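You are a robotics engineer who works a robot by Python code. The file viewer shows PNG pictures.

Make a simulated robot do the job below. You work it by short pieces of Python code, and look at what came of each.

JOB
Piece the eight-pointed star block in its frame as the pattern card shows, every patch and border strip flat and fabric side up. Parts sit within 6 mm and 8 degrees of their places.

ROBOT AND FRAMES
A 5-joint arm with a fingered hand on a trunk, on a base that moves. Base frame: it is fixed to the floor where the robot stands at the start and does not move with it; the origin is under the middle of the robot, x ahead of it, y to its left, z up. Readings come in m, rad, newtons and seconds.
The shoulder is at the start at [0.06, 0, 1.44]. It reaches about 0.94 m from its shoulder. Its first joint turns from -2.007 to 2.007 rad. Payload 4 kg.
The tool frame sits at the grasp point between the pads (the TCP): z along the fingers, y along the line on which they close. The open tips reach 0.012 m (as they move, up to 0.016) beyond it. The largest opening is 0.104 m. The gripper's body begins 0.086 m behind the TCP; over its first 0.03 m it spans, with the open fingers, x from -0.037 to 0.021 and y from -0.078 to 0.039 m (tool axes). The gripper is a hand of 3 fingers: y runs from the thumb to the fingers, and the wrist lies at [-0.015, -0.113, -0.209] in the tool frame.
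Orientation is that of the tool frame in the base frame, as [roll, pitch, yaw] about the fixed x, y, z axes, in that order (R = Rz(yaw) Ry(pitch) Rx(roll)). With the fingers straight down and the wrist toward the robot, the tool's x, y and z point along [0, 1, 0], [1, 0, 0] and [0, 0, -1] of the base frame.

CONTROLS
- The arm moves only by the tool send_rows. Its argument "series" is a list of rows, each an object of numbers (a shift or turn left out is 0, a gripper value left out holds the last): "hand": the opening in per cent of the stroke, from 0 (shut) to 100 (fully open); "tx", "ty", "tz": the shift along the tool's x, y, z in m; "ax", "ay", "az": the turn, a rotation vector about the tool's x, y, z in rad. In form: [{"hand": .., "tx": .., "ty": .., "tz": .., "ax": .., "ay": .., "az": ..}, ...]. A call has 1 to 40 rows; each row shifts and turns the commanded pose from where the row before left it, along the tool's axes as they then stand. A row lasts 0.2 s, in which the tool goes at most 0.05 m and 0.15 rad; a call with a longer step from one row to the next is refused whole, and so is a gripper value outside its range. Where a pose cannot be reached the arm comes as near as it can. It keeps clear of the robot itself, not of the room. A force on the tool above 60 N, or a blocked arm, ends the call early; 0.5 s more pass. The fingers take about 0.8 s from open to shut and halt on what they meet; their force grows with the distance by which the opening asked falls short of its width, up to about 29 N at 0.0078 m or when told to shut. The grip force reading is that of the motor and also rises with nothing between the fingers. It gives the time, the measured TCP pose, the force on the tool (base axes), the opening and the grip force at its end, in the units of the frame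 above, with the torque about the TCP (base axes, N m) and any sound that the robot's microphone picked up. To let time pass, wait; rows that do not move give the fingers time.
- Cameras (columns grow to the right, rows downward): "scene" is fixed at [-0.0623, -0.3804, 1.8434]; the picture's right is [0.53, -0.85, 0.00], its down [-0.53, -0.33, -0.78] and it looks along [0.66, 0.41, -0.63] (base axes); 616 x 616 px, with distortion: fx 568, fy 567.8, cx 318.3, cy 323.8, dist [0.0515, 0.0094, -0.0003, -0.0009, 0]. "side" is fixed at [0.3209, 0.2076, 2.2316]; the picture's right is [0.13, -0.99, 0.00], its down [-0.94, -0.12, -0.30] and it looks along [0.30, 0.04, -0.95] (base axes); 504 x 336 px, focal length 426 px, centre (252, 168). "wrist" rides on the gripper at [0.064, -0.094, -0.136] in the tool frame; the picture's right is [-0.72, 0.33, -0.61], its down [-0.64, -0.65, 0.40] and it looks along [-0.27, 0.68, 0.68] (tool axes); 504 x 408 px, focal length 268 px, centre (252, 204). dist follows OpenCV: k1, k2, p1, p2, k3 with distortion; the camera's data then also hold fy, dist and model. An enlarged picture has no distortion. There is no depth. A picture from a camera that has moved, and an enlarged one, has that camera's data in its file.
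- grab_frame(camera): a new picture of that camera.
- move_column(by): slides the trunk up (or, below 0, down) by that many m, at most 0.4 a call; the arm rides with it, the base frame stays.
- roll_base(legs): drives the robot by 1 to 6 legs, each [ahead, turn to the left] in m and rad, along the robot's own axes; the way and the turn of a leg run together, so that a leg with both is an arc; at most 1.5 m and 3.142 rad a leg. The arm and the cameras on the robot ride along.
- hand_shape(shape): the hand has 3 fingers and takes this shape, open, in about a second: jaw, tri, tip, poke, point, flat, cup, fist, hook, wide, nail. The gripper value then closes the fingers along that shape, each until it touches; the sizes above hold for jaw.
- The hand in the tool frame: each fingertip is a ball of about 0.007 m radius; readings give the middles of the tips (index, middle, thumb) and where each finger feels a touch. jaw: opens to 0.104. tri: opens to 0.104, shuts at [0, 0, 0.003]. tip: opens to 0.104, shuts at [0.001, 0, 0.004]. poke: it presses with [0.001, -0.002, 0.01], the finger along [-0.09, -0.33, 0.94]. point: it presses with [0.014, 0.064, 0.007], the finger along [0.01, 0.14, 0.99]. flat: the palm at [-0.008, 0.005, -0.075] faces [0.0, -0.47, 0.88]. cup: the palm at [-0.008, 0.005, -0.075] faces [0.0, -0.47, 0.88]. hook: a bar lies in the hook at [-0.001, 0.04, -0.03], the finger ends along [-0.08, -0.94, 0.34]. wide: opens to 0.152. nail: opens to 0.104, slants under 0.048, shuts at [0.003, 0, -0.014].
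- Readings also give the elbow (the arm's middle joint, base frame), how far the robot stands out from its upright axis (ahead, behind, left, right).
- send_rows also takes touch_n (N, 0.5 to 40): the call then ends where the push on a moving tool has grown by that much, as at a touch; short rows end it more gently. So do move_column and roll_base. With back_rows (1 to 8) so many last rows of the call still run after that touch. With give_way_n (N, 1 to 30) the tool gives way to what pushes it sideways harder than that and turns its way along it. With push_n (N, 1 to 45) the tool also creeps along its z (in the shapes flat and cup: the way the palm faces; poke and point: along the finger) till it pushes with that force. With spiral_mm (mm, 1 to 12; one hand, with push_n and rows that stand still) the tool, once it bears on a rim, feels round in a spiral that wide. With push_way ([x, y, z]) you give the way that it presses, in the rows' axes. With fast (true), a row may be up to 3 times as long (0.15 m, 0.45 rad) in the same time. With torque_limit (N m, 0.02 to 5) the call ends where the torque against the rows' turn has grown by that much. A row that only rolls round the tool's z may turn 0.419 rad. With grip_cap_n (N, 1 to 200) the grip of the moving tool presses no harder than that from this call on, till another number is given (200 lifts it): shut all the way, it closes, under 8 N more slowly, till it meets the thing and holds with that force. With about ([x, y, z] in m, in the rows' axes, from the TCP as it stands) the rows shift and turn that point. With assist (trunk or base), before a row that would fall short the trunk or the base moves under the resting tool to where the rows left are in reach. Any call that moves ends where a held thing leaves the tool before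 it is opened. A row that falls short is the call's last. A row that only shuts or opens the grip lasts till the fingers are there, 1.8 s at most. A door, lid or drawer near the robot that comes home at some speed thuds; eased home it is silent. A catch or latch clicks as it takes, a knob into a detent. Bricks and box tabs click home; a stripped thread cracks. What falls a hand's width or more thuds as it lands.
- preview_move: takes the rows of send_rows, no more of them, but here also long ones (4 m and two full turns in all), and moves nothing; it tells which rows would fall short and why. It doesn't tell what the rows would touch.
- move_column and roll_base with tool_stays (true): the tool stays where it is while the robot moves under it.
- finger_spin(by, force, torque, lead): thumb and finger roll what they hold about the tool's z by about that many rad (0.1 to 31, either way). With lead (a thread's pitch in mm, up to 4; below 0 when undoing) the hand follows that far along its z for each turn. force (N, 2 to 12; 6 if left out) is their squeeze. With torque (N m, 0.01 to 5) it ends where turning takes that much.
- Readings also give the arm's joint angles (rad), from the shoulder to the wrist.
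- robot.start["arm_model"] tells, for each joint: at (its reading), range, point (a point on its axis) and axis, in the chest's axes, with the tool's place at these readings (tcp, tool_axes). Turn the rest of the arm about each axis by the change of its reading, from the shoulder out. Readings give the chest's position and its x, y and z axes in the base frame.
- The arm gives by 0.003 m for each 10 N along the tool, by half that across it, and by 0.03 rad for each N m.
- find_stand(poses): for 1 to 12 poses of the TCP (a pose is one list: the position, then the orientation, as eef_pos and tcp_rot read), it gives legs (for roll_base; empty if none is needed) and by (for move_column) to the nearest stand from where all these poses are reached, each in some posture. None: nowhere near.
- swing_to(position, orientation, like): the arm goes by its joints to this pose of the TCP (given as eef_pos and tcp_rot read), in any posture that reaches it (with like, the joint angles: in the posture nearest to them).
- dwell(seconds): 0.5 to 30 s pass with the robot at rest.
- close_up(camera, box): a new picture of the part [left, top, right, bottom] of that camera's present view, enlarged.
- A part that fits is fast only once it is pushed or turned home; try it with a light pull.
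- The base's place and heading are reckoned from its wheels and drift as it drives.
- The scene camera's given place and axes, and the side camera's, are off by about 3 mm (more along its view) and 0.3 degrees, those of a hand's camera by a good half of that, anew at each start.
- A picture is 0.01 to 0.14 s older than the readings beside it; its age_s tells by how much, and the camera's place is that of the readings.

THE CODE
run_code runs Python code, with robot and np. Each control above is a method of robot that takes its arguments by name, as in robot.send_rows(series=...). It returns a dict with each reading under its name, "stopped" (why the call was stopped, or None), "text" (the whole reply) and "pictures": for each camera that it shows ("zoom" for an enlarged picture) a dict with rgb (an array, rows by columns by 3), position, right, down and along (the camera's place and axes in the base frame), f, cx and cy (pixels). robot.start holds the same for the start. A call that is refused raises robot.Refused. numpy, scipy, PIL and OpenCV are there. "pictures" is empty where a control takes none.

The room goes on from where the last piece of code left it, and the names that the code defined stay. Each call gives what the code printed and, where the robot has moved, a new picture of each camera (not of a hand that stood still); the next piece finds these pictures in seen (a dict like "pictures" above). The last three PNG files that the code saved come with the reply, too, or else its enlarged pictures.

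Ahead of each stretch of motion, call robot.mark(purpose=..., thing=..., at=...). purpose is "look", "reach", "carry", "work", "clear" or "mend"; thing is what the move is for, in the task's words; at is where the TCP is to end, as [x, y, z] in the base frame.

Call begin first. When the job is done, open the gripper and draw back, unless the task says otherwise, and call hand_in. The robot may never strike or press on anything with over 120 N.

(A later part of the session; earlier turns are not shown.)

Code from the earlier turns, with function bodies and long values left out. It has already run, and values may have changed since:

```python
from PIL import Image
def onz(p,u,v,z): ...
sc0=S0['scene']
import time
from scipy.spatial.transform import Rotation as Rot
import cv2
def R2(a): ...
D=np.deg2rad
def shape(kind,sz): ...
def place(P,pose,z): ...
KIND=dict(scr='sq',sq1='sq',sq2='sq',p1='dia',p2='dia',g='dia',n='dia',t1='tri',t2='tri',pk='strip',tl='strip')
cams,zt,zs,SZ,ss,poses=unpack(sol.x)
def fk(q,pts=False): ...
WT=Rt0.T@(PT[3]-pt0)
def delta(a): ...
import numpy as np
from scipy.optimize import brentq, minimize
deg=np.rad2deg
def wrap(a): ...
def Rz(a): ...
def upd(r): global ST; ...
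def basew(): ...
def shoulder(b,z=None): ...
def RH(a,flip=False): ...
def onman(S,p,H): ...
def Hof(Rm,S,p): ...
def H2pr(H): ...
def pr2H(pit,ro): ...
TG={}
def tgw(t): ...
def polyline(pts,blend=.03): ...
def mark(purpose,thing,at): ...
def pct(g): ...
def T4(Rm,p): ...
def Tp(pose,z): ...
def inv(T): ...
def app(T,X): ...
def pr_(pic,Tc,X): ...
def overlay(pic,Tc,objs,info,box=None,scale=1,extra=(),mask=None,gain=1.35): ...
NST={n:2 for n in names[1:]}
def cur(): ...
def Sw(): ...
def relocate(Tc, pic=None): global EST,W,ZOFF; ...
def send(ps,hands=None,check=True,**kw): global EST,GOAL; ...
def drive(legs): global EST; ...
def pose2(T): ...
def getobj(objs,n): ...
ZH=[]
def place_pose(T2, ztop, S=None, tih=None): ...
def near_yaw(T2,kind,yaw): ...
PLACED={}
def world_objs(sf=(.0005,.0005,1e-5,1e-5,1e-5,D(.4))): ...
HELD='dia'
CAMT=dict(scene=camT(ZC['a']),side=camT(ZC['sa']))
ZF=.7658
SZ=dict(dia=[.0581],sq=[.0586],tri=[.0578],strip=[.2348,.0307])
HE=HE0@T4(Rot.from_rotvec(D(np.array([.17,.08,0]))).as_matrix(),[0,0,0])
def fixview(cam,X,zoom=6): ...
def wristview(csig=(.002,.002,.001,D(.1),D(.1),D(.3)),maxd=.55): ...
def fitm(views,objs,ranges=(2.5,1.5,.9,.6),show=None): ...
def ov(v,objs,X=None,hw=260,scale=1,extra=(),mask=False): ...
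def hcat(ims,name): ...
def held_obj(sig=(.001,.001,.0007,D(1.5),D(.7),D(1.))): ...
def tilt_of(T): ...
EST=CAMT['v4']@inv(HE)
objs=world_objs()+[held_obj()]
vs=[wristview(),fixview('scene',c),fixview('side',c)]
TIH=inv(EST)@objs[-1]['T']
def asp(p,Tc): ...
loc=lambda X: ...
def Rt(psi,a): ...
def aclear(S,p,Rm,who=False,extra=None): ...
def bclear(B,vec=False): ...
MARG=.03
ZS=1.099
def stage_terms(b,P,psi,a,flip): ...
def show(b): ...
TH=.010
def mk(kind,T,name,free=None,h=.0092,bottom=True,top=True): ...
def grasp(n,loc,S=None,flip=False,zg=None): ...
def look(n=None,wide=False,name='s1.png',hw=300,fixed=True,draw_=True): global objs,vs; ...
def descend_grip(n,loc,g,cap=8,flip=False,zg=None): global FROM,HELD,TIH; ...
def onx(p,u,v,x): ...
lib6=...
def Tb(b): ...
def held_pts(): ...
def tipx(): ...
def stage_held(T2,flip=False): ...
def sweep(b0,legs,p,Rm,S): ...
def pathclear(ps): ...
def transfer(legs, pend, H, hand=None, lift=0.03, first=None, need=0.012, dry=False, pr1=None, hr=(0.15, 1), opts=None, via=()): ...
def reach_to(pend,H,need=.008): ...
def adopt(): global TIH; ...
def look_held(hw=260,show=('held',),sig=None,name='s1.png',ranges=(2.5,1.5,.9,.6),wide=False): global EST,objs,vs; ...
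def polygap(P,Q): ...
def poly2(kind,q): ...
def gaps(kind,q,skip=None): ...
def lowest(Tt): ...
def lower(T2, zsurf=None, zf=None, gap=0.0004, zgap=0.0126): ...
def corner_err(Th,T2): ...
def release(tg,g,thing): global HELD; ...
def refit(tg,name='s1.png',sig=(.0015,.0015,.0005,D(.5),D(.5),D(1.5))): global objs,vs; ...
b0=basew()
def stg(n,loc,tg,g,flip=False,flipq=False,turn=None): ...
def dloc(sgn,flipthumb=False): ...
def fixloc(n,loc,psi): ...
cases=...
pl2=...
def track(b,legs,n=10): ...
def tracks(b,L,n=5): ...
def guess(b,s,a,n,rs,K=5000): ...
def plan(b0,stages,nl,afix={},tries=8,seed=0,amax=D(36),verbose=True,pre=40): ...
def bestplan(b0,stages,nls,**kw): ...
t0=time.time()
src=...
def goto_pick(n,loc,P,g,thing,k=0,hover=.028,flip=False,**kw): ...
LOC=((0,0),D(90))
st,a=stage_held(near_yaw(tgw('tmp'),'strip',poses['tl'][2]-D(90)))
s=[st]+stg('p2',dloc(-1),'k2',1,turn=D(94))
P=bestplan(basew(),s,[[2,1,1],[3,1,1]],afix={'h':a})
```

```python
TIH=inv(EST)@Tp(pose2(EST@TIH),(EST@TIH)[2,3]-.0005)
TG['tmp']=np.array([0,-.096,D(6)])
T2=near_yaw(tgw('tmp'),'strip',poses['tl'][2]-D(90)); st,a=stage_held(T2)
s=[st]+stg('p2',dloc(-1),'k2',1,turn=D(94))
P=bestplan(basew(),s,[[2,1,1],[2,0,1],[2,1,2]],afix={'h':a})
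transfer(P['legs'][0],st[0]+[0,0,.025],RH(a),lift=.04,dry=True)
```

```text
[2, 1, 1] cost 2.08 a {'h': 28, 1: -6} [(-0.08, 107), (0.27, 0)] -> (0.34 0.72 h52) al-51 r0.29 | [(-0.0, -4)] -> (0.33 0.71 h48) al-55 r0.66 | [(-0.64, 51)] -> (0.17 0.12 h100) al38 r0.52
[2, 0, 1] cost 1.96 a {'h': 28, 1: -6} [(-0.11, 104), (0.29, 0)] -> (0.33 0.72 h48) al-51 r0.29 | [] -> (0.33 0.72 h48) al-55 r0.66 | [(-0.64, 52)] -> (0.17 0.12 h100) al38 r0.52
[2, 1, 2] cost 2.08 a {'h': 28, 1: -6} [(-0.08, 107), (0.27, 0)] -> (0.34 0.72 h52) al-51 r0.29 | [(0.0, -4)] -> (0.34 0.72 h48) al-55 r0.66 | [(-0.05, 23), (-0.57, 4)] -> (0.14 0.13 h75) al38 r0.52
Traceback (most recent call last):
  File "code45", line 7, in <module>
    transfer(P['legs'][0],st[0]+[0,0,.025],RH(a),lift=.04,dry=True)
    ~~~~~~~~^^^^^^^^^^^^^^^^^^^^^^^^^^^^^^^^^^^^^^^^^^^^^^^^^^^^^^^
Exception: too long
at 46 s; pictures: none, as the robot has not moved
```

```python
def plan_path(wps,H=None,v=.035,w=.12,blend=.03,hr=(0,1),nmin=2,ease=True,pr1=None):
    p0,R0=cur(); S=Sw(); pr0=H2pr(Hof(R0,S,p0))
    if pr1 is None:
        pr1=pr0 if H is None else H2pr(H)
    P,s=polyline([p0]+list(wps),blend)
    def pose(x):
        p=np.array([np.interp(x*s[-1],s,P[:,k]) for k in range(3)]) if s[-1]>1e-7 else p0.copy()
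        f=np.clip((x-hr[0])/(hr[1]-hr[0]),0,1); f=.5*f+.5*f*f*(3-2*f)
        return p,onman(S,p,pr2H(*(pr0+f*(pr1-pr0))))[0]
    xs=np.linspace(0,1,121); Dn=[pose(x) for x in xs]
    dt=[max(np.linalg.norm(b[0]-a[0])/v,np.linalg.norm(Rot.from_matrix(a[1].T@b[1]).as_rotvec())/w,1e-6) for a,b in zip(Dn[:-1],Dn[1:])]; T=np.r_[0,np.cumsum(dt)]
    for n in range(nmin,41):
        i=np.arange(n)+.5; sp=np.minimum(1,np.minimum(i/1.8+.05,(n-i)/2.3+.02)) if ease else np.ones(n)
        if sp.sum()>=T[-1]:
            u=np.interp(np.cumsum(sp)/sp.sum()*T[-1],T,xs); u[-1]=1; return [pose(x) for x in u],u
    raise Exception('too long')
P=plan(basew(),s,[2,0,1],afix={'h':a})
mark('carry','teal border strip',st[0])
transfer(P['legs'][0],st[0]+[0,0,.025],RH(a),lift=.04,dry=True)
b1=P['B'][0][0]; print(bclear(track(basew(),P['legs'][0]),True).min(1))
```

```text
cost 1.96 a {'h': 28, 1: -6} [(-0.11, 104), (0.29, 0)] -> (0.33 0.72 h48) al-51 r0.29 | [] -> (0.33 0.72 h48) al-55 r0.66 | [(-0.64, 52)] -> (0.17 0.12 h100) al38 r0.52
Traceback (most recent call last):
  File "code46", line 20, in <module>
    transfer(P['legs'][0],st[0]+[0,0,.025],RH(a),lift=.04,dry=True)
    ~~~~~~~~^^^^^^^^^^^^^^^^^^^^^^^^^^^^^^^^^^^^^^^^^^^^^^^^^^^^^^^
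  File "code46", line 17, in plan_path
    raise Exception('too long')
Exception: too long
at 46 s; pictures: none, as the robot has not moved
```

```python
lib8=r'''
def swing_wps(start,pt,S,h):
    u0,u1=start[:2]-S[:2],pt[:2]-S[:2]; a0,a1=np.arctan2(u0[1],u0[0]),np.arctan2(u1[1],u1[0]); a0=h+wrap(a0-h); a1=h+wrap(a1-h); k=int(abs(a1-a0)/.45); out=[]
    r0,r1=np.hypot(*u0),np.hypot(*u1); rm=max(.43,min(r0,r1)*.92) if abs(a1-a0)<1.6 else .44
    for f in (np.arange(1,k+1)/(k+1)):
        rr=rm+(r0-rm)*(1-f)**3+(r1-rm)*f**3; an=a0+f*(a1-a0); out.append(np.r_[S[:2]+rr*np.array([np.cos(an),np.sin(an)]),max(start[2],pt[2])])
    return out+[pt]
def transfer(legs,pend,H,hand=None,lift=.03,first=None,need=.012,dry=False,pr1=None,hr=(.15,1),opts=None,back=0,via=()):
    legs=[(d,t) for d,t in legs if abs(d)>.002 or abs(t)>.003]
    b0=basew(); S=Sw(); p0,R0=cur(); b1=track(b0,legs)[-1] if legs else b0; M=Tb(b0)@inv(Tb(b1)); prel=app(M,pend)
    w0=[p0+[0,0,lift]] if first is None else list(first); d=R2(back)@(prel[:2]-S[:2]); r=np.hypot(*d); ch=None; c1=c2=None
    for dr,dz in (opts or [(0,0),(0,.02),(.05,0),(.05,.025),(.1,.025),(.15,.025),(.2,.025),(.1,.05),(.2,.05),(.25,.05),(.3,.05),(.35,.05)]):
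        if r-dr<.38 and dr>0: continue
        pt=np.r_[S[:2]+d*(r-dr)/r,prel[2]+dz]; wps=w0+list(via); wps=wps+swing_wps(wps[-1],pt,S,b0[2])
        ps,u=plan_path(wps,H,v=.045,w=.135,blend=.05,hr=hr,pr1=pr1); c1=pathclear(ps[1:] or ps); c2=sweep(b0,legs,*ps[-1],S) if legs else (9,0,'')
        if c1[0]>=min(need,pathclear([(p0,R0)])[0]-.002) and c2[0]>=need: ch=(dr,dz); break
    print('transfer',ch,c1,c2,'rows',len(ps),'legs',[(round(float(a),3),round(float(deg(t)),1)) for a,t in legs])
    if ch is None: raise Exception('no clear transfer')
    if dry: return
    up=np.maximum.accumulate([q[0][2] for q in ps])
    send(ps,None if hand is None else [hand if (up[i]>=p0[2]+.02 and i>1) else None for i in range(len(ps))])
    if legs: drive(legs)
    if ch[0]>0 or back: reach_to(pend,H)
def reach_to(pend,H,need=.008):
    p0,_=cur(); wps=swing_wps(p0,pend,Sw(),basew()[2])
    if p0[2]-pend[2]>.004 and len(wps)==1: wps=[np.r_[pend[:2]+(p0[:2]-pend[:2])*.3,pend[2]+(p0[2]-pend[2])*.4],pend]
    ps,u=plan_path(wps,H,v=.04,blend=.05); c=pathclear(ps); print('reach',c)
    if c[0]<need: raise Exception('reach not clear')
    send(ps)
'''
exec(lib8)
transfer(P['legs'][0],st[0]+[0,0,.025],RH(a),lift=.04,back=D(50))
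Th=look_held(wide=True,sig=(.0015,.0015,.001,D(2),D(1),D(1.5)),hw=500); print(T2*[1000,1000,57.3],place_pose(T2,ZF+TH)[2])
```

```text
transfer None (0.01, 17, 'parts') (0.033, 18, 'parts2') rows 32 legs [(-0.107, 103.6), (0.287, 0.5)]
Traceback (most recent call last):
  File "code47", line 33, in <module>
    transfer(P['legs'][0],st[0]+[0,0,.025],RH(a),lift=.04,back=D(50))
    ~~~~~~~~^^^^^^^^^^^^^^^^^^^^^^^^^^^^^^^^^^^^^^^^^^^^^^^^^^^^^^^^^
Exception: no clear transfer
at 46 s; pictures: none, as the robot has not moved
```

```python
transfer(P['legs'][0],st[0]+[0,0,.025],RH(a),lift=.045,back=D(50),opts=[(0,.035),(0,.05)])
Th=look_held(wide=True,sig=(.0015,.0015,.001,D(2),D(1),D(1.5)),hw=500); print(T2*[1000,1000,57.3],place_pose(T2,ZF+TH)[2])
```

```text
transfer (0, 0.035) (0.02, 18, 'parts') (0.031, 18, 'parts') rows 33 legs [(-0.107, 103.6), (0.287, 0.5)]
t 53.6 p [0.1806 0.0119 0.8392] gap 0.0269 grip 8.3 F [-0.1, -0.6, -0.4] err mm [-0.1 -0.2 -1.6] deg [-0.05 -0.22 -0.36] | touch: [[0.0003, 0.0164, 0.0044], -, [-0.0006, -0.0147, 0.0024]]
t 60.4 p [0.832  0.7552 0.8411] gap 0.0268 grip 8.4 F [-0.7, 0.0, -0.2] | touch: [[0.0005, 0.0156, 0.0036], -, [-0.0003, -0.0151, 0.0027]]
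base [0.3421 0.7097] 46.3
reach (0.134, 5, 'shelf')
t 63.0 p [0.673  0.4356 0.8042] gap 0.0284 grip 7.9 F [0.4, -0.4, -1.7] err mm [-0.2  0.3 -1.6] deg [ 0.14 -0.11 -0.1 ] | touch: [[0.0008, 0.0148, 0.0029], -, [0.0012, -0.0158, 0.003]]
coarse [-14.   2.   0.] 0.044
cam d [ 2.87 -2.77 -1.09  0.3   0.02  0.42] sd [1.27 0.59 0.8  0.08 0.08 0.17] n 75 mad 0.97
   sq2 d [ 0.94 -0.05  0.    0.    0.    0.01] sd [0.38 0.49 0.   0.   0.   0.38] n [7]
cam d [-1.13 -0.14  0.74  0.08 -0.02  0.06] sd [0.71 0.34 0.59 0.06 0.07 0.09] n 82 mad 0.33
   sq2 d [ 0.73  0.1   0.    0.    0.   -0.11] sd [0.34 0.5  0.   0.   0.   0.37] n [8, 0, 0]
   pk d [-0.72 -0.28  0.    0.    0.    0.04] sd [0.14 0.17 0.   0.   0.   0.11] n [0, 19, 0]
   held d [-0.52 -0.43  1.64  0.96 -0.7  -0.04] sd [0.25 0.65 0.45 0.33 0.4  0.17] n [24, 5, 2]
held [ 690.56  433.38 -172.99] bottom over floor 28.6 tilt [-1.09  0.19]
W [23. -1.] 0.21 dz -2.0 mean -2.0
[ 674.5965  436.5311 -172.9398] [-0.4178  0.5631]
at 63 s; pictures: scene, wrist, side, s1.png
```

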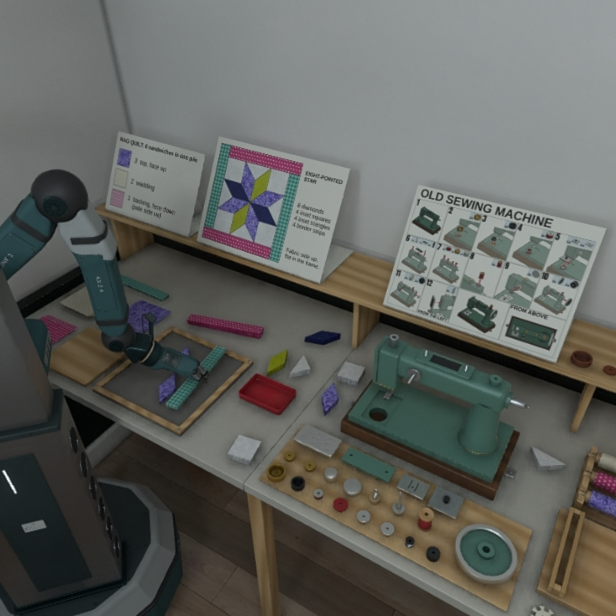

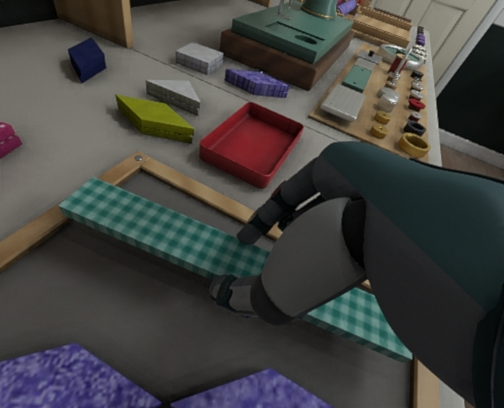

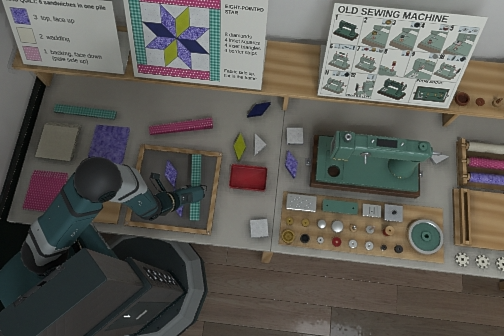

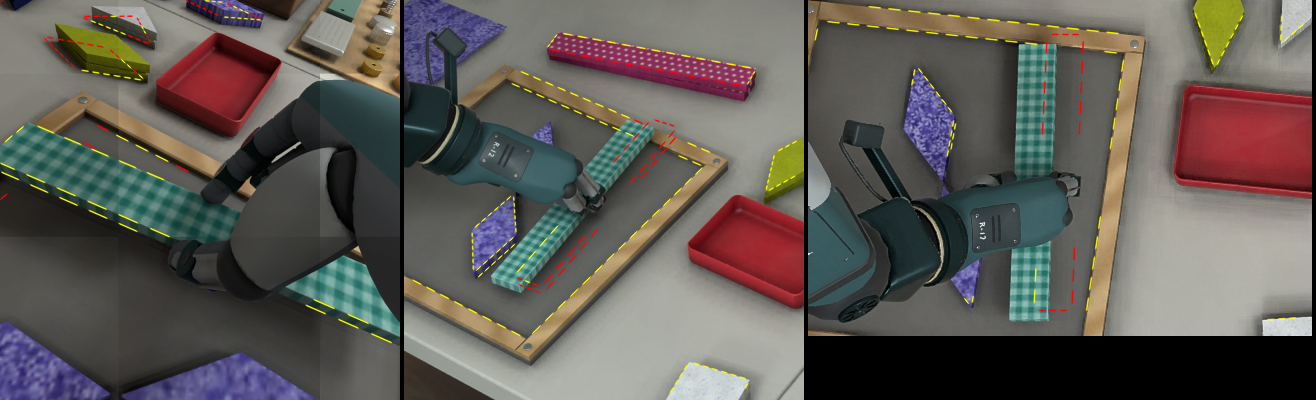

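```python
loc2=r'''
def cls_of(n):
    if n=='frame': return 'wood'
    if n in('p1','p2','k0','k2','k4','k6'): return 'purple'
    if n in('g','k3','k7'): return 'green'
    if n in('n','k1','k5'): return 'navy'
    if n in('tl','stL','stR','tmp'): return 'teal'
    if n in('pk','stF','stN'): return 'pink'
    if n=='tray': return 'red'
    return None
HUE=dict(wood=(35,12,.25),purple=(250,16,.22),green=(66,12,.55),navy=(237,14,.5),teal=(165,18,.2),pink=(333,12,.4),red=(355,10,.55))
def classmaps(pic):
    im=cv2.resize(np.asarray(pic['rgb']).astype('uint8'),None,fx=1/3,fy=1/3,interpolation=cv2.INTER_AREA); im=cv2.GaussianBlur(im,(0,0),.8)
    hsv=cv2.cvtColor(im.astype('float32')/255,cv2.COLOR_RGB2HSV); out={}
    for k,(h,w,s) in HUE.items(): out[k]=cv2.GaussianBlur(((np.abs((hsv[...,0]-h+180)%360-180)<w)&(hsv[...,1]>s)).astype('float32'),(0,0),1.)
    return out
TRAY=dict(P=np.array([[.036,.06],[-.036,.06],[-.036,-.06],[.036,-.06]]),T=Tp([.748,.279,D(1)],.768),name='tray',kind='tray',h=.01)
def wide_search(pic,Tc,objs,mask,rng=.045,yr=3.):
    cm=classmaps(pic); rs=np.random.RandomState(1); ms=cv2.resize(mask,None,fx=1/3,fy=1/3,interpolation=cv2.INTER_NEAREST)>0; X=[];K=[];Sg=[]; keys=list(HUE)
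    for o in objs+[TRAY]:
        c=cls_of(o['name'])
        if c is None: continue
        P=o['P']; n=len(P)
        for i in range(n):
            e=P[(i+1)%n]-P[i]; ln=np.linalg.norm(e); nr=np.array([e[1],-e[0]])/ln
            if o['kind']=='rim' and i in(0,2): continue
            facing=(app(inv(o['T']),Tc[:3,3])[:2]-P[i])@nr>0
            for t in np.arange(.008,ln-.006,.008):
                q=P[i]+e*t/ln; X.append(app(o['T'],np.r_[q-nr*.003,0])); K.append(keys.index(c)); Sg.append(1.)
                if o['kind']!='tray': X.append(app(o['T'],np.r_[q+nr*.003,(-o['h']-(.01 if NST.get(o['name'])==2 else 0)) if facing else 0])); K.append(keys.index(c)); Sg.append(-.7)
    X=np.array(X);K=np.array(K);Sg=np.array(Sg); Y=(X-Tc[:3,3])@Tc[:3,:3]; keep=(Y[:,2]>.03)&(np.linalg.norm(Y,axis=1)<.5)&(np.abs(Y[:,0])<1.4*Y[:,2])&(np.abs(Y[:,1])<1.2*Y[:,2]); X,K,Sg=X[keep],K[keep],Sg[keep]
    CM=np.stack([np.where(ms,.45,cm[k]) for k in keys]); CM=np.pad(CM,((0,0),(1,1),(1,1)),constant_values=.45); piv=app(Tc@inv(HE),np.zeros(3))
    def run(c,gr,ys):
        Gd=np.stack(np.meshgrid(gr,gr),-1).reshape(-1,2)+c[:2]; best=[]
        for y in ys+c[2]:
            Rm=Rz(y); Rc=Rm@Tc[:3,:3]; C=piv+Rm@(Tc[:3,3]-piv)+np.c_[Gd,np.zeros(len(Gd))]
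            Y=(X@Rc)[None]-(C@Rc)[:,None]; z=np.maximum(Y[...,2],.01); u=np.clip((pic['cx']+pic['f']*Y[...,0]/z)/3+1,0,505).astype(int); v=np.clip((pic['cy']+pic['f']*Y[...,1]/z)/3+1,0,409).astype(int)
            s=((CM[K[None],v,u]-.45)*Sg).sum(1)-.5*(y/D(1.5))**2-.5*(Gd**2).sum(1)/.02**2; k=s.argmax(); best.append((s[k],Gd[k,0],Gd[k,1],y,Rc,C[k]))
        return max(best,key=lambda t:t[0])
    b=run(np.zeros(3),np.arange(-rng,rng+1e-9,.003),D(np.arange(-yr,yr+.01,1.))); b=run(np.array(b[1:4]),np.arange(-.004,.0041,.0008),D(np.arange(-.8,.81,.2)))
    print('wide',np.round(np.array(b[1:3])*1000,1),round(deg(b[3]),1),'score %.0f of %d pts'%(b[0],len(X))); return T4(b[4],b[5])
def heldmask(v):
    m=v['mask'].copy()
    if HELD is None: return m
    P=shape(HELD,SZ[HELD]); X=np.vstack([app(TIH,np.c_[P,np.full(len(P),z)]) for z in(0,-TH)]); X=X[(X-HE[:3,3])@HE[:3,2]>.02]
    cv2.fillConvexPoly(m,cv2.convexHull(np.clip(pr_(v['pic'],HE,X),-3000,4000).astype(np.int32)),1); return cv2.dilate(m,np.ones((15,15),'uint8'))
def wide_view():
    global EST
    v=wristview(csig=(.003,.003,.0012,D(.12),D(.12),D(.5))); ob=world_objs(); m=heldmask(v)
    v['Tc']=wide_search(v['pic'],v['Tc'],ob,m); v0=dict(v,mask=m); fitm([v0],ob,ranges=(2.5,1.5,1.),show=[])
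    v['Tc']=v0['Tc']; v['csig']=np.array((.002,.002,.001,D(.1),D(.1),D(.3))); EST=v['Tc']@inv(HE); return v
def look_held(hw=260,show=('held',),sig=None,name='s1.png',ranges=(2.5,1.5,.9,.6),wide=False):
    global objs,vs
    v=wide_view() if wide else wristview()
    if wide: relocate(v['Tc'],v['pic']); ZH.pop()
    objs=world_objs()+[held_obj() if sig is None else held_obj(sig)]; c=(EST@TIH)[:3,3]; zz=6 if HELD!='strip' else 4.2
    vs=[v,fixview('scene',c,zz),fixview('side',c,zz)]
    fitm(vs,objs,show=show,ranges=ranges); Th=objs[-1]['T']
    print('held',np.round(pose2(Th)*[1000,1000,180/np.pi],2),'bottom over floor %.1f'%((Th[2,3]-TH-ZF)*1000),'tilt',tilt_of(Th))
    if name: hcat([ov(vs[0],objs,c,hw,scale=400/(2*hw)),ov(vs[1],objs,scale=.65),ov(vs[2],objs)],name)
    adopt(); return Th
def look(n=None,wide=False,name='s1.png',hw=300):
    global objs,vs
    v=wide_view() if wide else wristview(); objs=world_objs(); vs=[v]; c=None
    if n is not None: c=getobj(objs,n)['T'][:3,3].copy()
    fitm(vs,objs,show=[n]); relocate(v['Tc'],v['pic'])
    if n in poses: poses[n]=pose2(getobj(objs,n)['T'])
    hcat([ov(v,objs,c,hw,scale=.7),overlay(v['pic'],v['Tc'],objs,v['m'],[0,0,1200,1224],.4)],name)
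    print('base',basew()[:2],round(deg(basew()[2]),1),'clear',np.round(bclear(basew(),True).ravel()[:4],3))
'''
exec(loc2)
Th=look_held(wide=True,sig=(.002,.002,.0015,D(2),D(1),D(1.5)),hw=500); print(T2*[1000,1000,57.3],place_pose(T2,ZF+TH)[2],basew(),bclear(basew(),True).ravel(),ST['r']['fingertips'])
```

```text
wide [-12.8  20.2] 1.2 score 133 of 593 pts
cam d [-0.11  1.31 -0.79 -0.23 -0.05  0.05] sd [0.27 0.22 0.32 0.04 0.05 0.04] n 147 mad 0.23
W [19.9  5.4] 1.47 dz -2.4 mean -2.0
cam d [ 0.36  0.15 -0.3  -0.06  0.01 -0.06] sd [0.19 0.13 0.15 0.03 0.04 0.03] n 175 mad 0.23
   held d [ 0.62  1.8  -1.24 -0.46  0.38 -0.22] sd [0.08 0.14 0.15 0.07 0.35 0.04] n [19, 35, 13]
held [ 679.91  453.93 -172.  ] bottom over floor 26.8 tilt [-0.62  0.14]
W [19.7  6.1] 1.41 dz -2.6 mean -2.0
[ 674.5965  436.5311 -172.9398] [-0.3585  0.473 ] [0.3389 0.7167 0.8386] [0.2253 0.0834 0.0801 0.0399 0.0511 0.4689] [[0.0011, 0.0184, 0.0032], [-0.0078, -0.0028, -0.0591], [0.0011, -0.0224, 0.0026]]
at 63 s; pictures: s1.png
```

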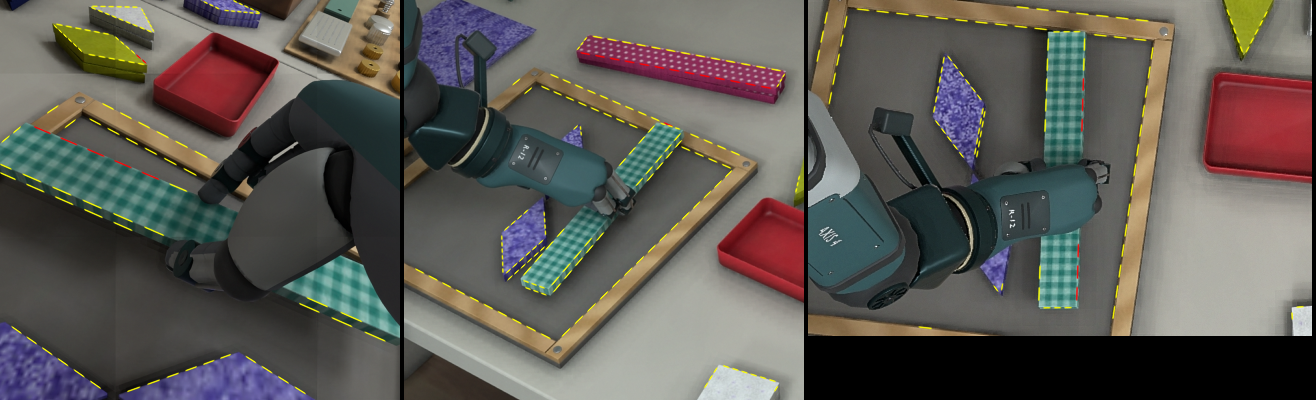

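```python
lower(T2,zgap=.0138); Th=look_held(hw=500); print(corner_err(Th,T2),gaps(HELD,pose2(Th)),ST['r']['fingertips'])
if corner_err(Th,T2)<4: release('tmp',.039,'teal border strip')
```

```text
tilt [-0.36  0.47] tile ends 2.9 mm up
t 64.6 p [0.6732 0.4361 0.78  ] gap 0.0284 grip 8.0 F [-0.5, 0.5, -0.4] err mm [1.4 0.8 0.4] deg [-0.04  0.01 -0.05] | touch: [[0.0007, 0.0146, 0.0034], -, [0.0015, -0.0154, 0.0031]]
cam d [-0.69 -0.35  0.42  0.11  0.06 -0.05] sd [0.19 0.11 0.14 0.03 0.02 0.04] n 175 mad 0.24
   pk d [-0.71 -0.43  0.    0.    0.    0.05] sd [0.14 0.16 0.   0.   0.   0.11] n [0, 19, 0]
   held d [ 0.06  0.25 -0.24  0.03  0.35  0.  ] sd [0.08 0.15 0.15 0.06 0.33 0.04] n [19, 37, 16]
held [ 674.12  436.56 -172.98] bottom over floor 2.9 tilt [ 0.54 -0.1 ]
W [17.5  5.8] 1.35 dz -1.5 mean -2.0
0.5257507743921049 {} [[0.0011, 0.0184, 0.0032], [-0.0078, -0.0028, -0.0591], [0.0011, -0.0224, 0.0026]]
t 65.9 p [0.6713 0.4353 0.7801] gap 0.0402 grip 0.1 F [0.0, 0.1, 0.3] err mm [ 0.2 -0.   0.3] deg [-0.14 -0.05 -0.05]
tips [0.0, 0.0257, 0.0046] [-0.0004, -0.0274, 0.0028]
cam d [-0.04  0.04  0.14  0.02  0.    0.01] sd [0.19 0.11 0.15 0.03 0.02 0.04] n 178 mad 0.25
   tmp d [-0.18  0.27 -0.35 -0.19  0.05 -0.86] sd [0.11 0.06 0.11 0.29 0.06 0.04] n [21, 34, 18]
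W [17.6  5.7] 1.36 dz -1.5 mean -1.9
tmp off [-0.65  0.3  -0.91] z -0.4 tilt [0.05 0.19] {}
at 66 s; pictures: scene, wrist, side, s1.png
```

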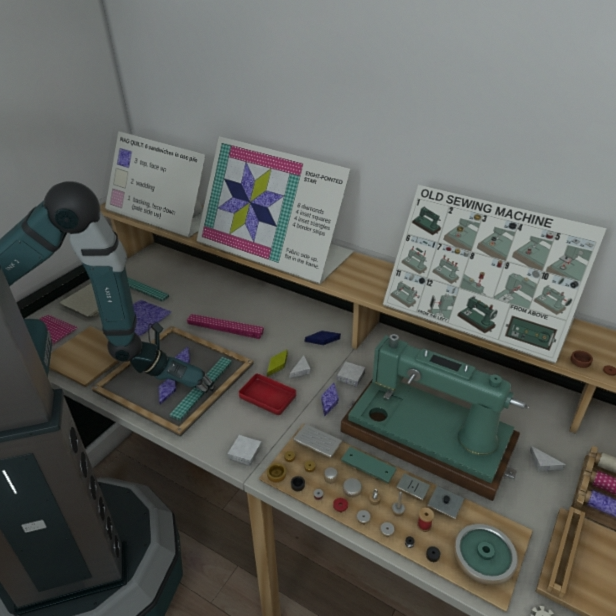

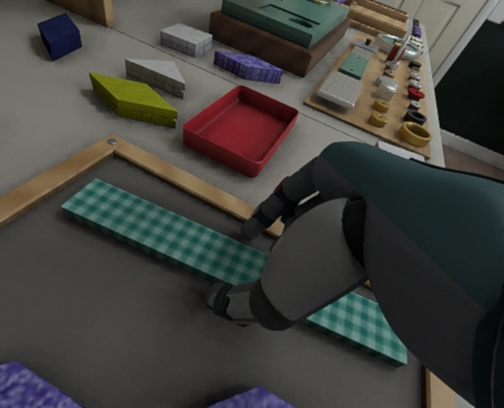

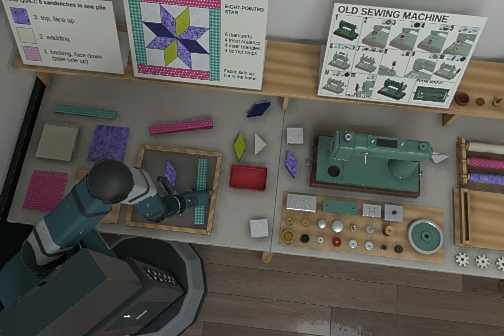

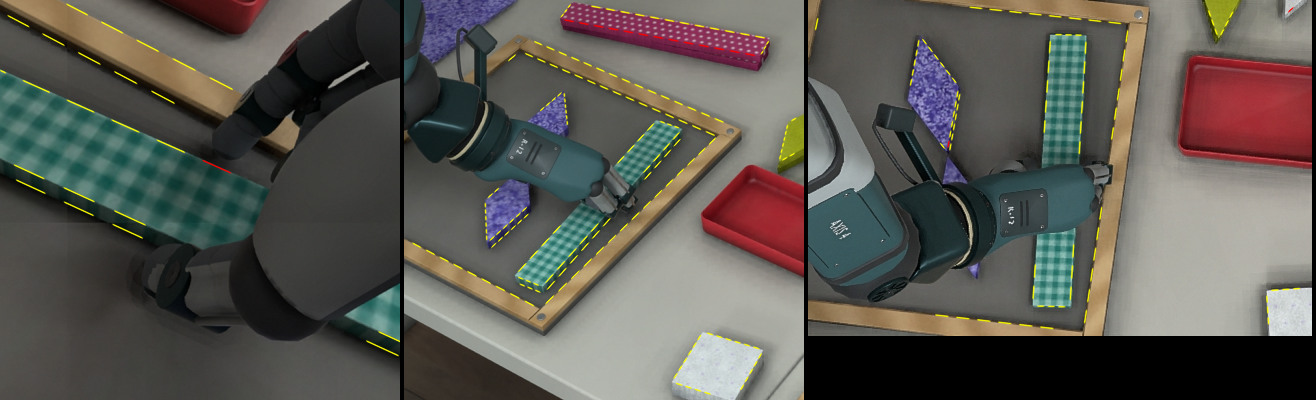

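```python
MARG=.05
LOC=dloc(-1); pg,Rg,ag=grasp('p2',LOC); print(pg,deg(ag),np.linalg.norm(pg+Rg@WT-Sw()),aclear(Sw(),pg,Rg,True))
goto_pick('p2',LOC,dict(B=[(basew(),)],legs=[[]]),.049,'purple diamond')
look('p2')
```

```text
[0.816  0.1312 0.7801] -6.0369040607372275 0.6627479599207196 (0.026, 5, 'bed')
transfer (0, 0) (0.03, 5, 'bed') (9, 0, '') rows 11 legs []
t 68.6 p [0.8165 0.1292 0.81  ] gap 0.0478 grip 0.1 F [0.4, -0.2, -0.3] err mm [ 0.5 -2.   1.9] deg [-0.15 -0.06 -0.05]
cam d [ 0.12 -0.3  -0.52 -0.07  0.06  0.11] sd [0.51 0.41 0.37 0.08 0.08 0.17] n 40 mad 0.09
   p2 d [-0.19  0.02  0.    0.    0.   -0.14] sd [0.34 0.34 0.   0.   0.   0.21] n [15]
W [18.8  3.6] 1.52 dz -2.4 mean -2.0
base [0.3367 0.7148] 48.2 clear [0.224 0.086 0.082 0.042]
at 69 s; pictures: scene, wrist, side, s1.png
```

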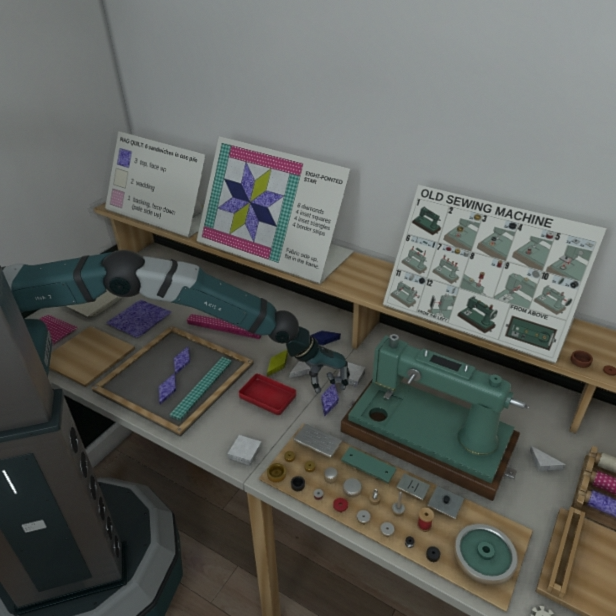

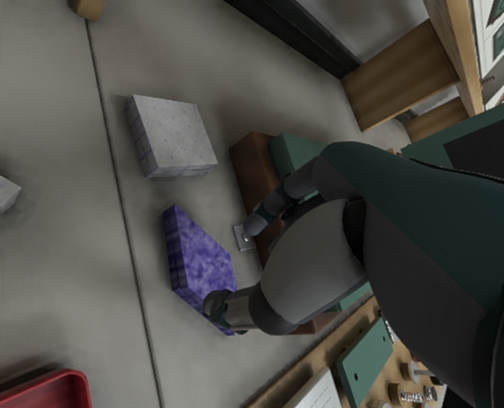

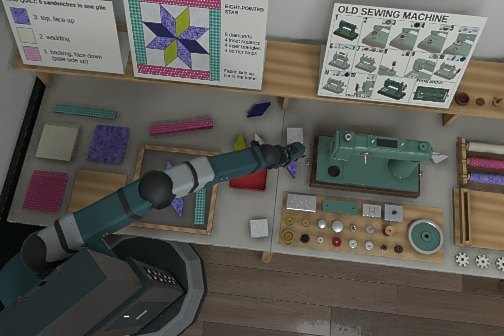

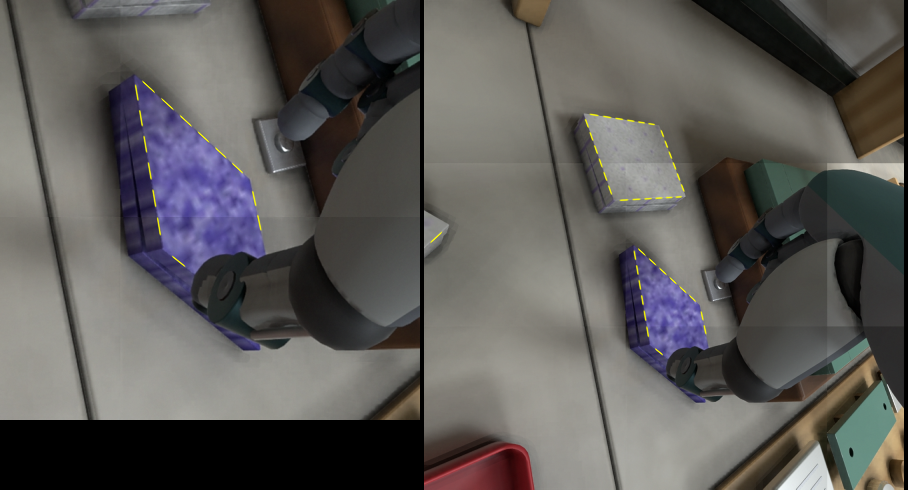

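```python
r=descend_grip('p2',LOC,.048)
Th=look_held(sig=(.002,.002,.0005,D(.7),D(.7),D(2)),name=None)
poses['tmp']=PLACED['tmp'][1].copy(); KIND['tmp']='strip'; NST['tmp']=1.8
T2=near_yaw(tgw('k2'),'dia',poses['p2'][2]+D(94)); st,a=stage_held(T2)
LT=fixloc('tmp',((0,0),D(90)),D(97))
s=[st]+stg('tmp',LT,'stL',1,turn=0)
P=bestplan(basew(),s,[[1,1,1],[2,1,1],[2,1,0],[2,2,1],[2,0,1]],afix={'h':a})
hcat([ov(vs[0],objs,(EST@TIH)[:3,3],260,scale=.7)],'s1.png')
```

```text
a -5.9 [[(3.5, 'p2'), (56.0, 'sq2'), (122.2, 't1')], [(4.1, 'p2'), (92.0, 'sq2'), (103.6, 't1')]] (0.026, 5, 'bed')
t 69.9 p [0.8176 0.1315 0.7803] gap 0.0478 grip 0.1 F [0.1, 0.2, 0.4] err mm [1.8 0.3 0.2] deg [-0.09 -0.12  0.13]
t 71.2 p [0.8165 0.132  0.7817] gap 0.0374 grip 8.2 F [0.9, -0.8, 0.9] err mm [0.4 0.8 1.6] deg [-0.08 -0.1   0.11] | touch: [[-0.0006, 0.0209, 0.0045], -, [0.0009, -0.0198, 0.0043]]
tips [-0.0001, 0.0255, 0.0039] [0.0004, -0.0267, 0.0034]
cam d [-0.29  1.57  0.68 -0.12 -0.04  0.06] sd [0.29 0.28 0.33 0.07 0.07 0.09] n 52 mad 0.17
   p2 d [ 0.74 -0.32  0.    0.    0.   -0.6 ] sd [0.77 0.14 0.   0.   0.   0.2 ] n [6, 4, 1]
   held d [ 0.51 -1.29 -0.68  0.04 -0.24  0.3 ] sd [0.25 0.14 0.25 0.22 0.35 0.18] n [15, 16, 9]
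held [814.85 131.38  19.77] bottom over floor 2.3 tilt [-0.23  0.27]
W [19.2  3.9] 1.49 dz -2.3 mean -2.0
[1, 1, 1] no plan
[2, 1, 1] no plan
[2, 1, 0] no plan
[2, 2, 1] no plan
[2, 0, 1] no plan
Traceback (most recent call last):
  File "code52", line 8, in <module>
    P=bestplan(basew(),s,[[1,1,1],[2,1,1],[2,1,0],[2,2,1],[2,0,1]],afix={'h':a})
ValueError: min() iterable argument is empty
at 71 s; pictures: scene, wrist, side, 433_zoom.png, 434_zoom.png, 435_zoom.png
```

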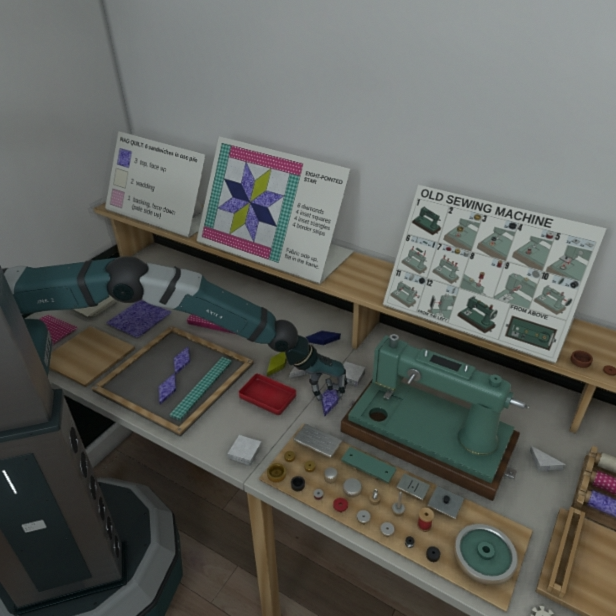

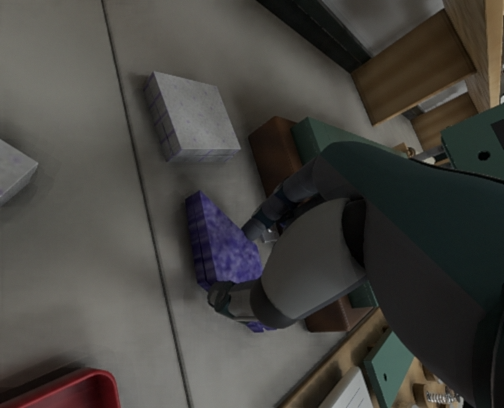

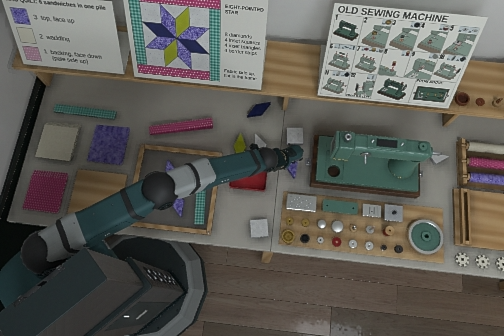

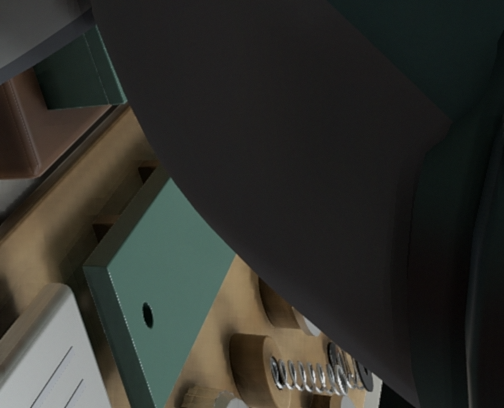

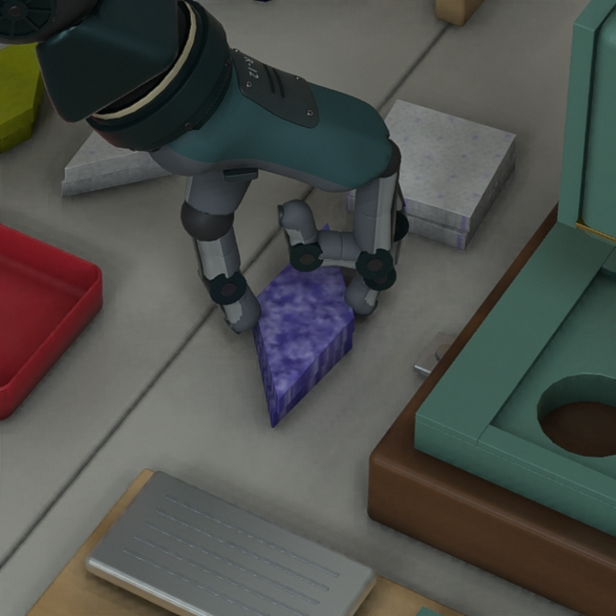

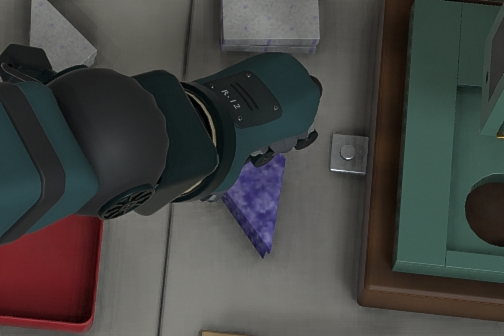

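```python
p_=plan(basew(),[st],[2],afix={'h':a}); p_=plan(basew(),[st],[1],afix={'h':a})
print(s[1],s[2])
plan(np.array([.15,.1,D(90)]),s[1:2],[2]); plan(np.array([.15,.1,D(90)]),s[2:3],[2])
Image.new('RGB',(8,8)).save('s1.png')
```

```text
cost 0.96 a {'h': -6} [(-0.07, 20), (-0.58, 5)] -> (0.11 0.11 h73) al37 r0.55
cost 0.93 a {'h': -6} [(-0.65, 49)] -> (0.15 0.12 h96) al37 r0.54
(array([0.6739, 0.4368, 0.7781]), np.float64(1.6783144757801107), 1, False) (array([0.6866, 0.6512, 0.7838]), np.float64(1.5895217663604124), 1, False)
cost 1.09 a {1: -36} [(-0.4, 18), (-0.01, -35)] -> (0.21 -0.30 h73) al58 r0.66
cost 0.78 a {1: -36} [(-0.14, 1), (0.0, -33)] -> (0.15 -0.04 h58) al53 r0.66
at 71 s; pictures: s1.png
```

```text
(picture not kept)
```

```python
MARG=.045
P=bestplan(basew(),s,[[1,1,1],[2,1,1]],afix={'h':a},amax=D(40))
mark('carry','purple diamond',st[0])
transfer(P['legs'][0],st[0]+[0,0,.025],RH(a),lift=.04)
Th=look_held(wide=True,sig=(.002,.002,.001,D(2),D(1),D(2))); print(T2*[1000,1000,57.3],place_pose(T2,ZF+TH)[2],basew(),bclear(basew(),True).ravel())
```

```text
[1, 1, 1] cost 2.17 a {'h': -6, 1: -38} [(-0.64, 49)] -> (0.15 0.12 h97) al37 r0.53 | [(-0.41, 8)] -> (0.23 -0.28 h105) al56 r0.64 | [(0.25, -3)] -> (0.18 -0.04 h101) al51 r0.66
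[2, 1, 1] cost 2.26 a {'h': -6, 1: -37} [(-0.47, 35), (-0.17, 20)] -> (0.15 0.12 h102) al37 r0.54 | [(-0.41, 0)] -> (0.24 -0.29 h102) al57 r0.64 | [(0.25, 0)] -> (0.19 -0.04 h102) al52 r0.66
transfer (0.05, 0) (0.032, 2, 'shelf') (0.054, 2, 'shelf') rows 15 legs [(-0.641, 49.4)]
t 74.9 p [0.9618 0.6507 0.8061] gap 0.0373 grip 7.8 F [0.0, -0.7, -0.4] err mm [-0.9  0.7  0.3] deg [ 0.11 -0.21 -0.01] | touch: [[0.0005, 0.0207, 0.0039], -, [0.0003, -0.0203, 0.0033]]
t 78.9 p [0.618  0.5661 0.8066] gap 0.0372 grip 7.9 F [-0.2, 0.4, 0.7] | touch: [[-0.0011, 0.0212, 0.0041], -, [-0.0008, -0.021, 0.0041]]
base [0.1583 0.1331] 97.1
reach (0.297, 3, 'shelf')
t 79.9 p [0.649  0.5842 0.8047] gap 0.0369 grip 8.4 F [0.0, -0.6, 0.5] err mm [-0.4 -0.2 -1.1] deg [-0.1   0.19 -0.05] | touch: [[-0.0007, 0.021, 0.0038], -, [0.0004, -0.0205, 0.0046]]
wide [-9.8 -6.8] -0.0 score 121 of 769 pts
cam d [ 0.67  0.31 -0.5  -0.13  0.08  0.15] sd [0.17 0.34 0.27 0.06 0.06 0.05] n 97 mad 0.24
   tl d [-0.65 -1.06  0.    0.    0.   -1.54] sd [1.25 0.52 0.   0.   0.   0.43] n [21]
W [12.9 -4.9] 1.74 dz -1.6 mean -2.0
cam d [ 0.18 -0.06  0.21 -0.02  0.06  0.04] sd [0.12 0.22 0.15 0.05 0.04 0.03] n 115 mad 0.23
   tl d [-1.52 -1.35  0.    0.    0.   -1.62] sd [1.04 0.44 0.   0.   0.   0.42] n [22, 0, 0]
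   held d [-0.05  0.64 -0.03 -0.67 -0.36 -0.79] sd [0.73 0.3  0.72 0.98 0.84 0.93] n [15, 0, 0]
held [640.75 577.2  112.36] bottom over floor 26.2 tilt [-0.72  0.24]
W [13.4 -5.3] 1.78 dz -1.5 mean -2.0
[650.6305 583.3213 113.5813] [-1.1986 -0.9031] [0.1518 0.1246 1.7001] [0.0464 0.6979 0.6891 0.1475 0.2532 0.2968]
at 80 s; pictures: scene, wrist, side, s1.png
```

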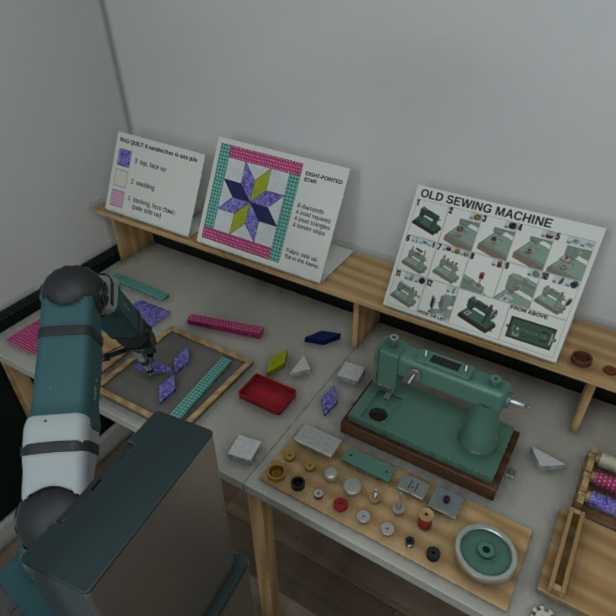

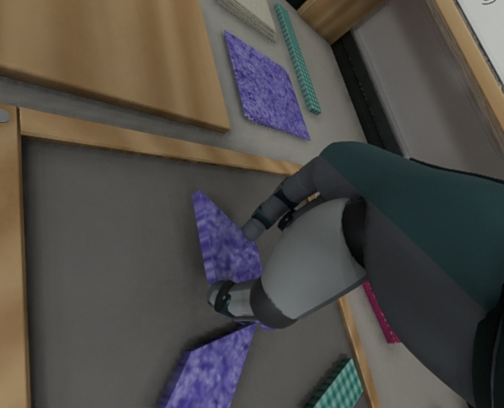

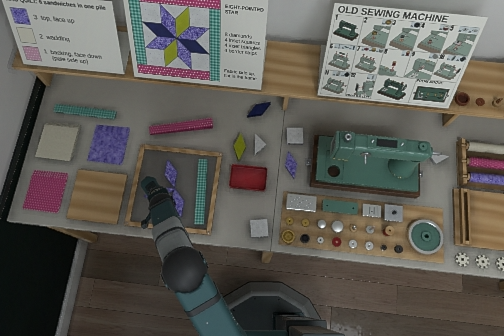

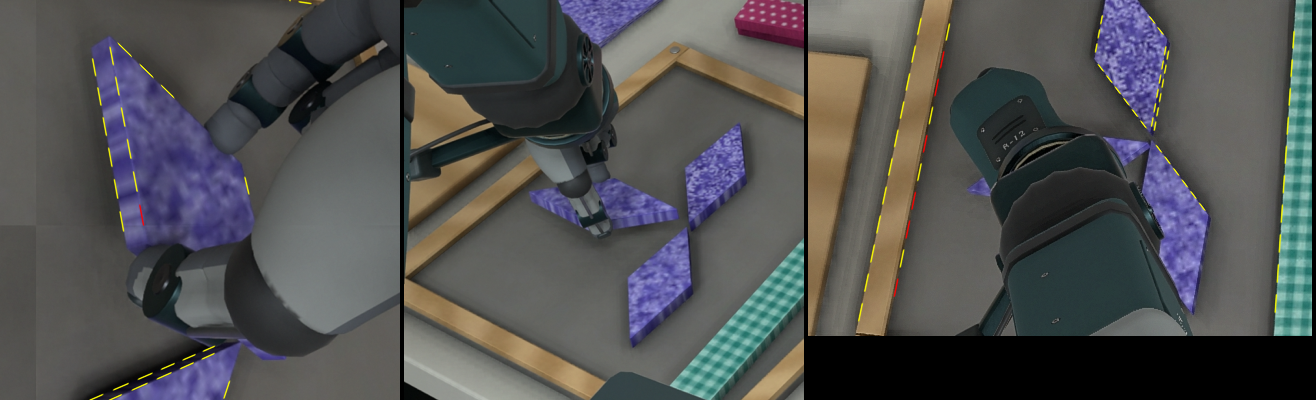

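```python
bw_=basew(); scp=asp(sc0,CAMT['scene'])
for z in(1.25,1.3,1.35,1.4): print(z,[np.round(loc(onz(scp,u,v,z))[:2],3) for u,v in((158,411),(213,431),(88,592),(22,556))])
def capsules():
    p,Rm=cur(); pf,Rf,J=fk(ST['q'],True); M=Rm@Rf.T; Jw=[p+M@(j-pf) for j in J]; t=np.array(ST['r']['fingertips']); T=lambda x:p+Rm@np.array(x)
    return [(Jw[1],Jw[2],.062),(Jw[2],Jw[3],.048),(Jw[3],T([-.015,-.07,-.152]),.042),(T([-.013,-.06,-.138]),T([-.007,.008,-.072]),.031),
       (T([0,.02,-.07]),T([0,t[0][1]+.014,-.03]),.013),(T([0,t[0][1]+.014,-.03]),T([0,t[0][1]+.008,-.01]),.011),(T([0,t[0][1]+.008,-.01]),T(t[0]),.009),(T([-.012,.035,-.035]),T([-.01,0,-.04]),.013),
       (T([0,-.04,-.09]),T([0,t[2][1]-.012,-.035]),.015),(T([0,t[2][1]-.012,-.035]),T(t[2]+[0,0,.002]),.0105),(T([0,-.09,-.16]),T([.07,-.1,-.145]),.016)]
def capmask(pic,Tc):
    m=np.zeros(pic['rgb'].shape[:2],'uint8')
    for a,b,r in capsules():
        for t in np.linspace(0,1,30):
            X=a+(b-a)*t; z=(X-Tc[:3,3])@Tc[:3,2]
            if z<.1: continue
            u=pr_(pic,Tc,X)
            if np.abs(u).max()<8e3: cv2.circle(m,(int(u[0]),int(u[1])),int(pic['f']*r/z),1,-1)
    b=basew()
    for x0,x1,y,z0,z1 in((-.145,-.025,.145,.3,MASTZ),(-.05,.155,.2,.88,1.02)):
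        X=np.vstack([place(np.array([[x1,y],[x0,y],[x0,-y],[x1,-y]]),b,z) for z in(z0,z1)]); X=X[(X-Tc[:3,3])@Tc[:3,2]>.05]
        if len(X)>2: cv2.fillConvexPoly(m,cv2.convexHull(np.clip(pr_(pic,Tc,X),-2e4,2e4).astype(np.int32)),1)
    return m
MASTZ=1.35
Th=look_held()
```

```text
1.25 [array([-0.05 , -0.117]), array([-0.139, -0.118]), array([-0.139,  0.121]), array([-0.045,  0.12 ])]
1.3 [array([-0.086, -0.083]), array([-0.168, -0.084]), array([-0.168,  0.134]), array([-0.082,  0.134])]
1.35 [array([-0.122, -0.049]), array([-0.197, -0.05 ]), array([-0.196,  0.148]), array([-0.118,  0.147])]
1.4 [array([-0.159, -0.016]), array([-0.225, -0.016]), array([-0.225,  0.161]), array([-0.155,  0.161])]
cam d [ 0.04  0.26 -0.03 -0.05  0.01 -0.  ] sd [0.12 0.2  0.14 0.04 0.04 0.03] n 115 mad 0.23
   tl d [-2.33 -1.67  0.    0.    0.   -1.6 ] sd [1.01 0.43 0.   0.   0.   0.42] n [22, 0, 0]
   held d [ 0.89 -0.17 -0.76 -0.25 -0.1   0.2 ] sd [0.38 0.24 0.4  0.51 0.57 0.46] n [15, 0, 2]
held [641.52 577.85 112.56] bottom over floor 25.3 tilt [-0.96  0.39]
W [13.4 -5.2] 1.78 dz -1.6 mean -1.9
at 80 s; pictures: s1.png
```

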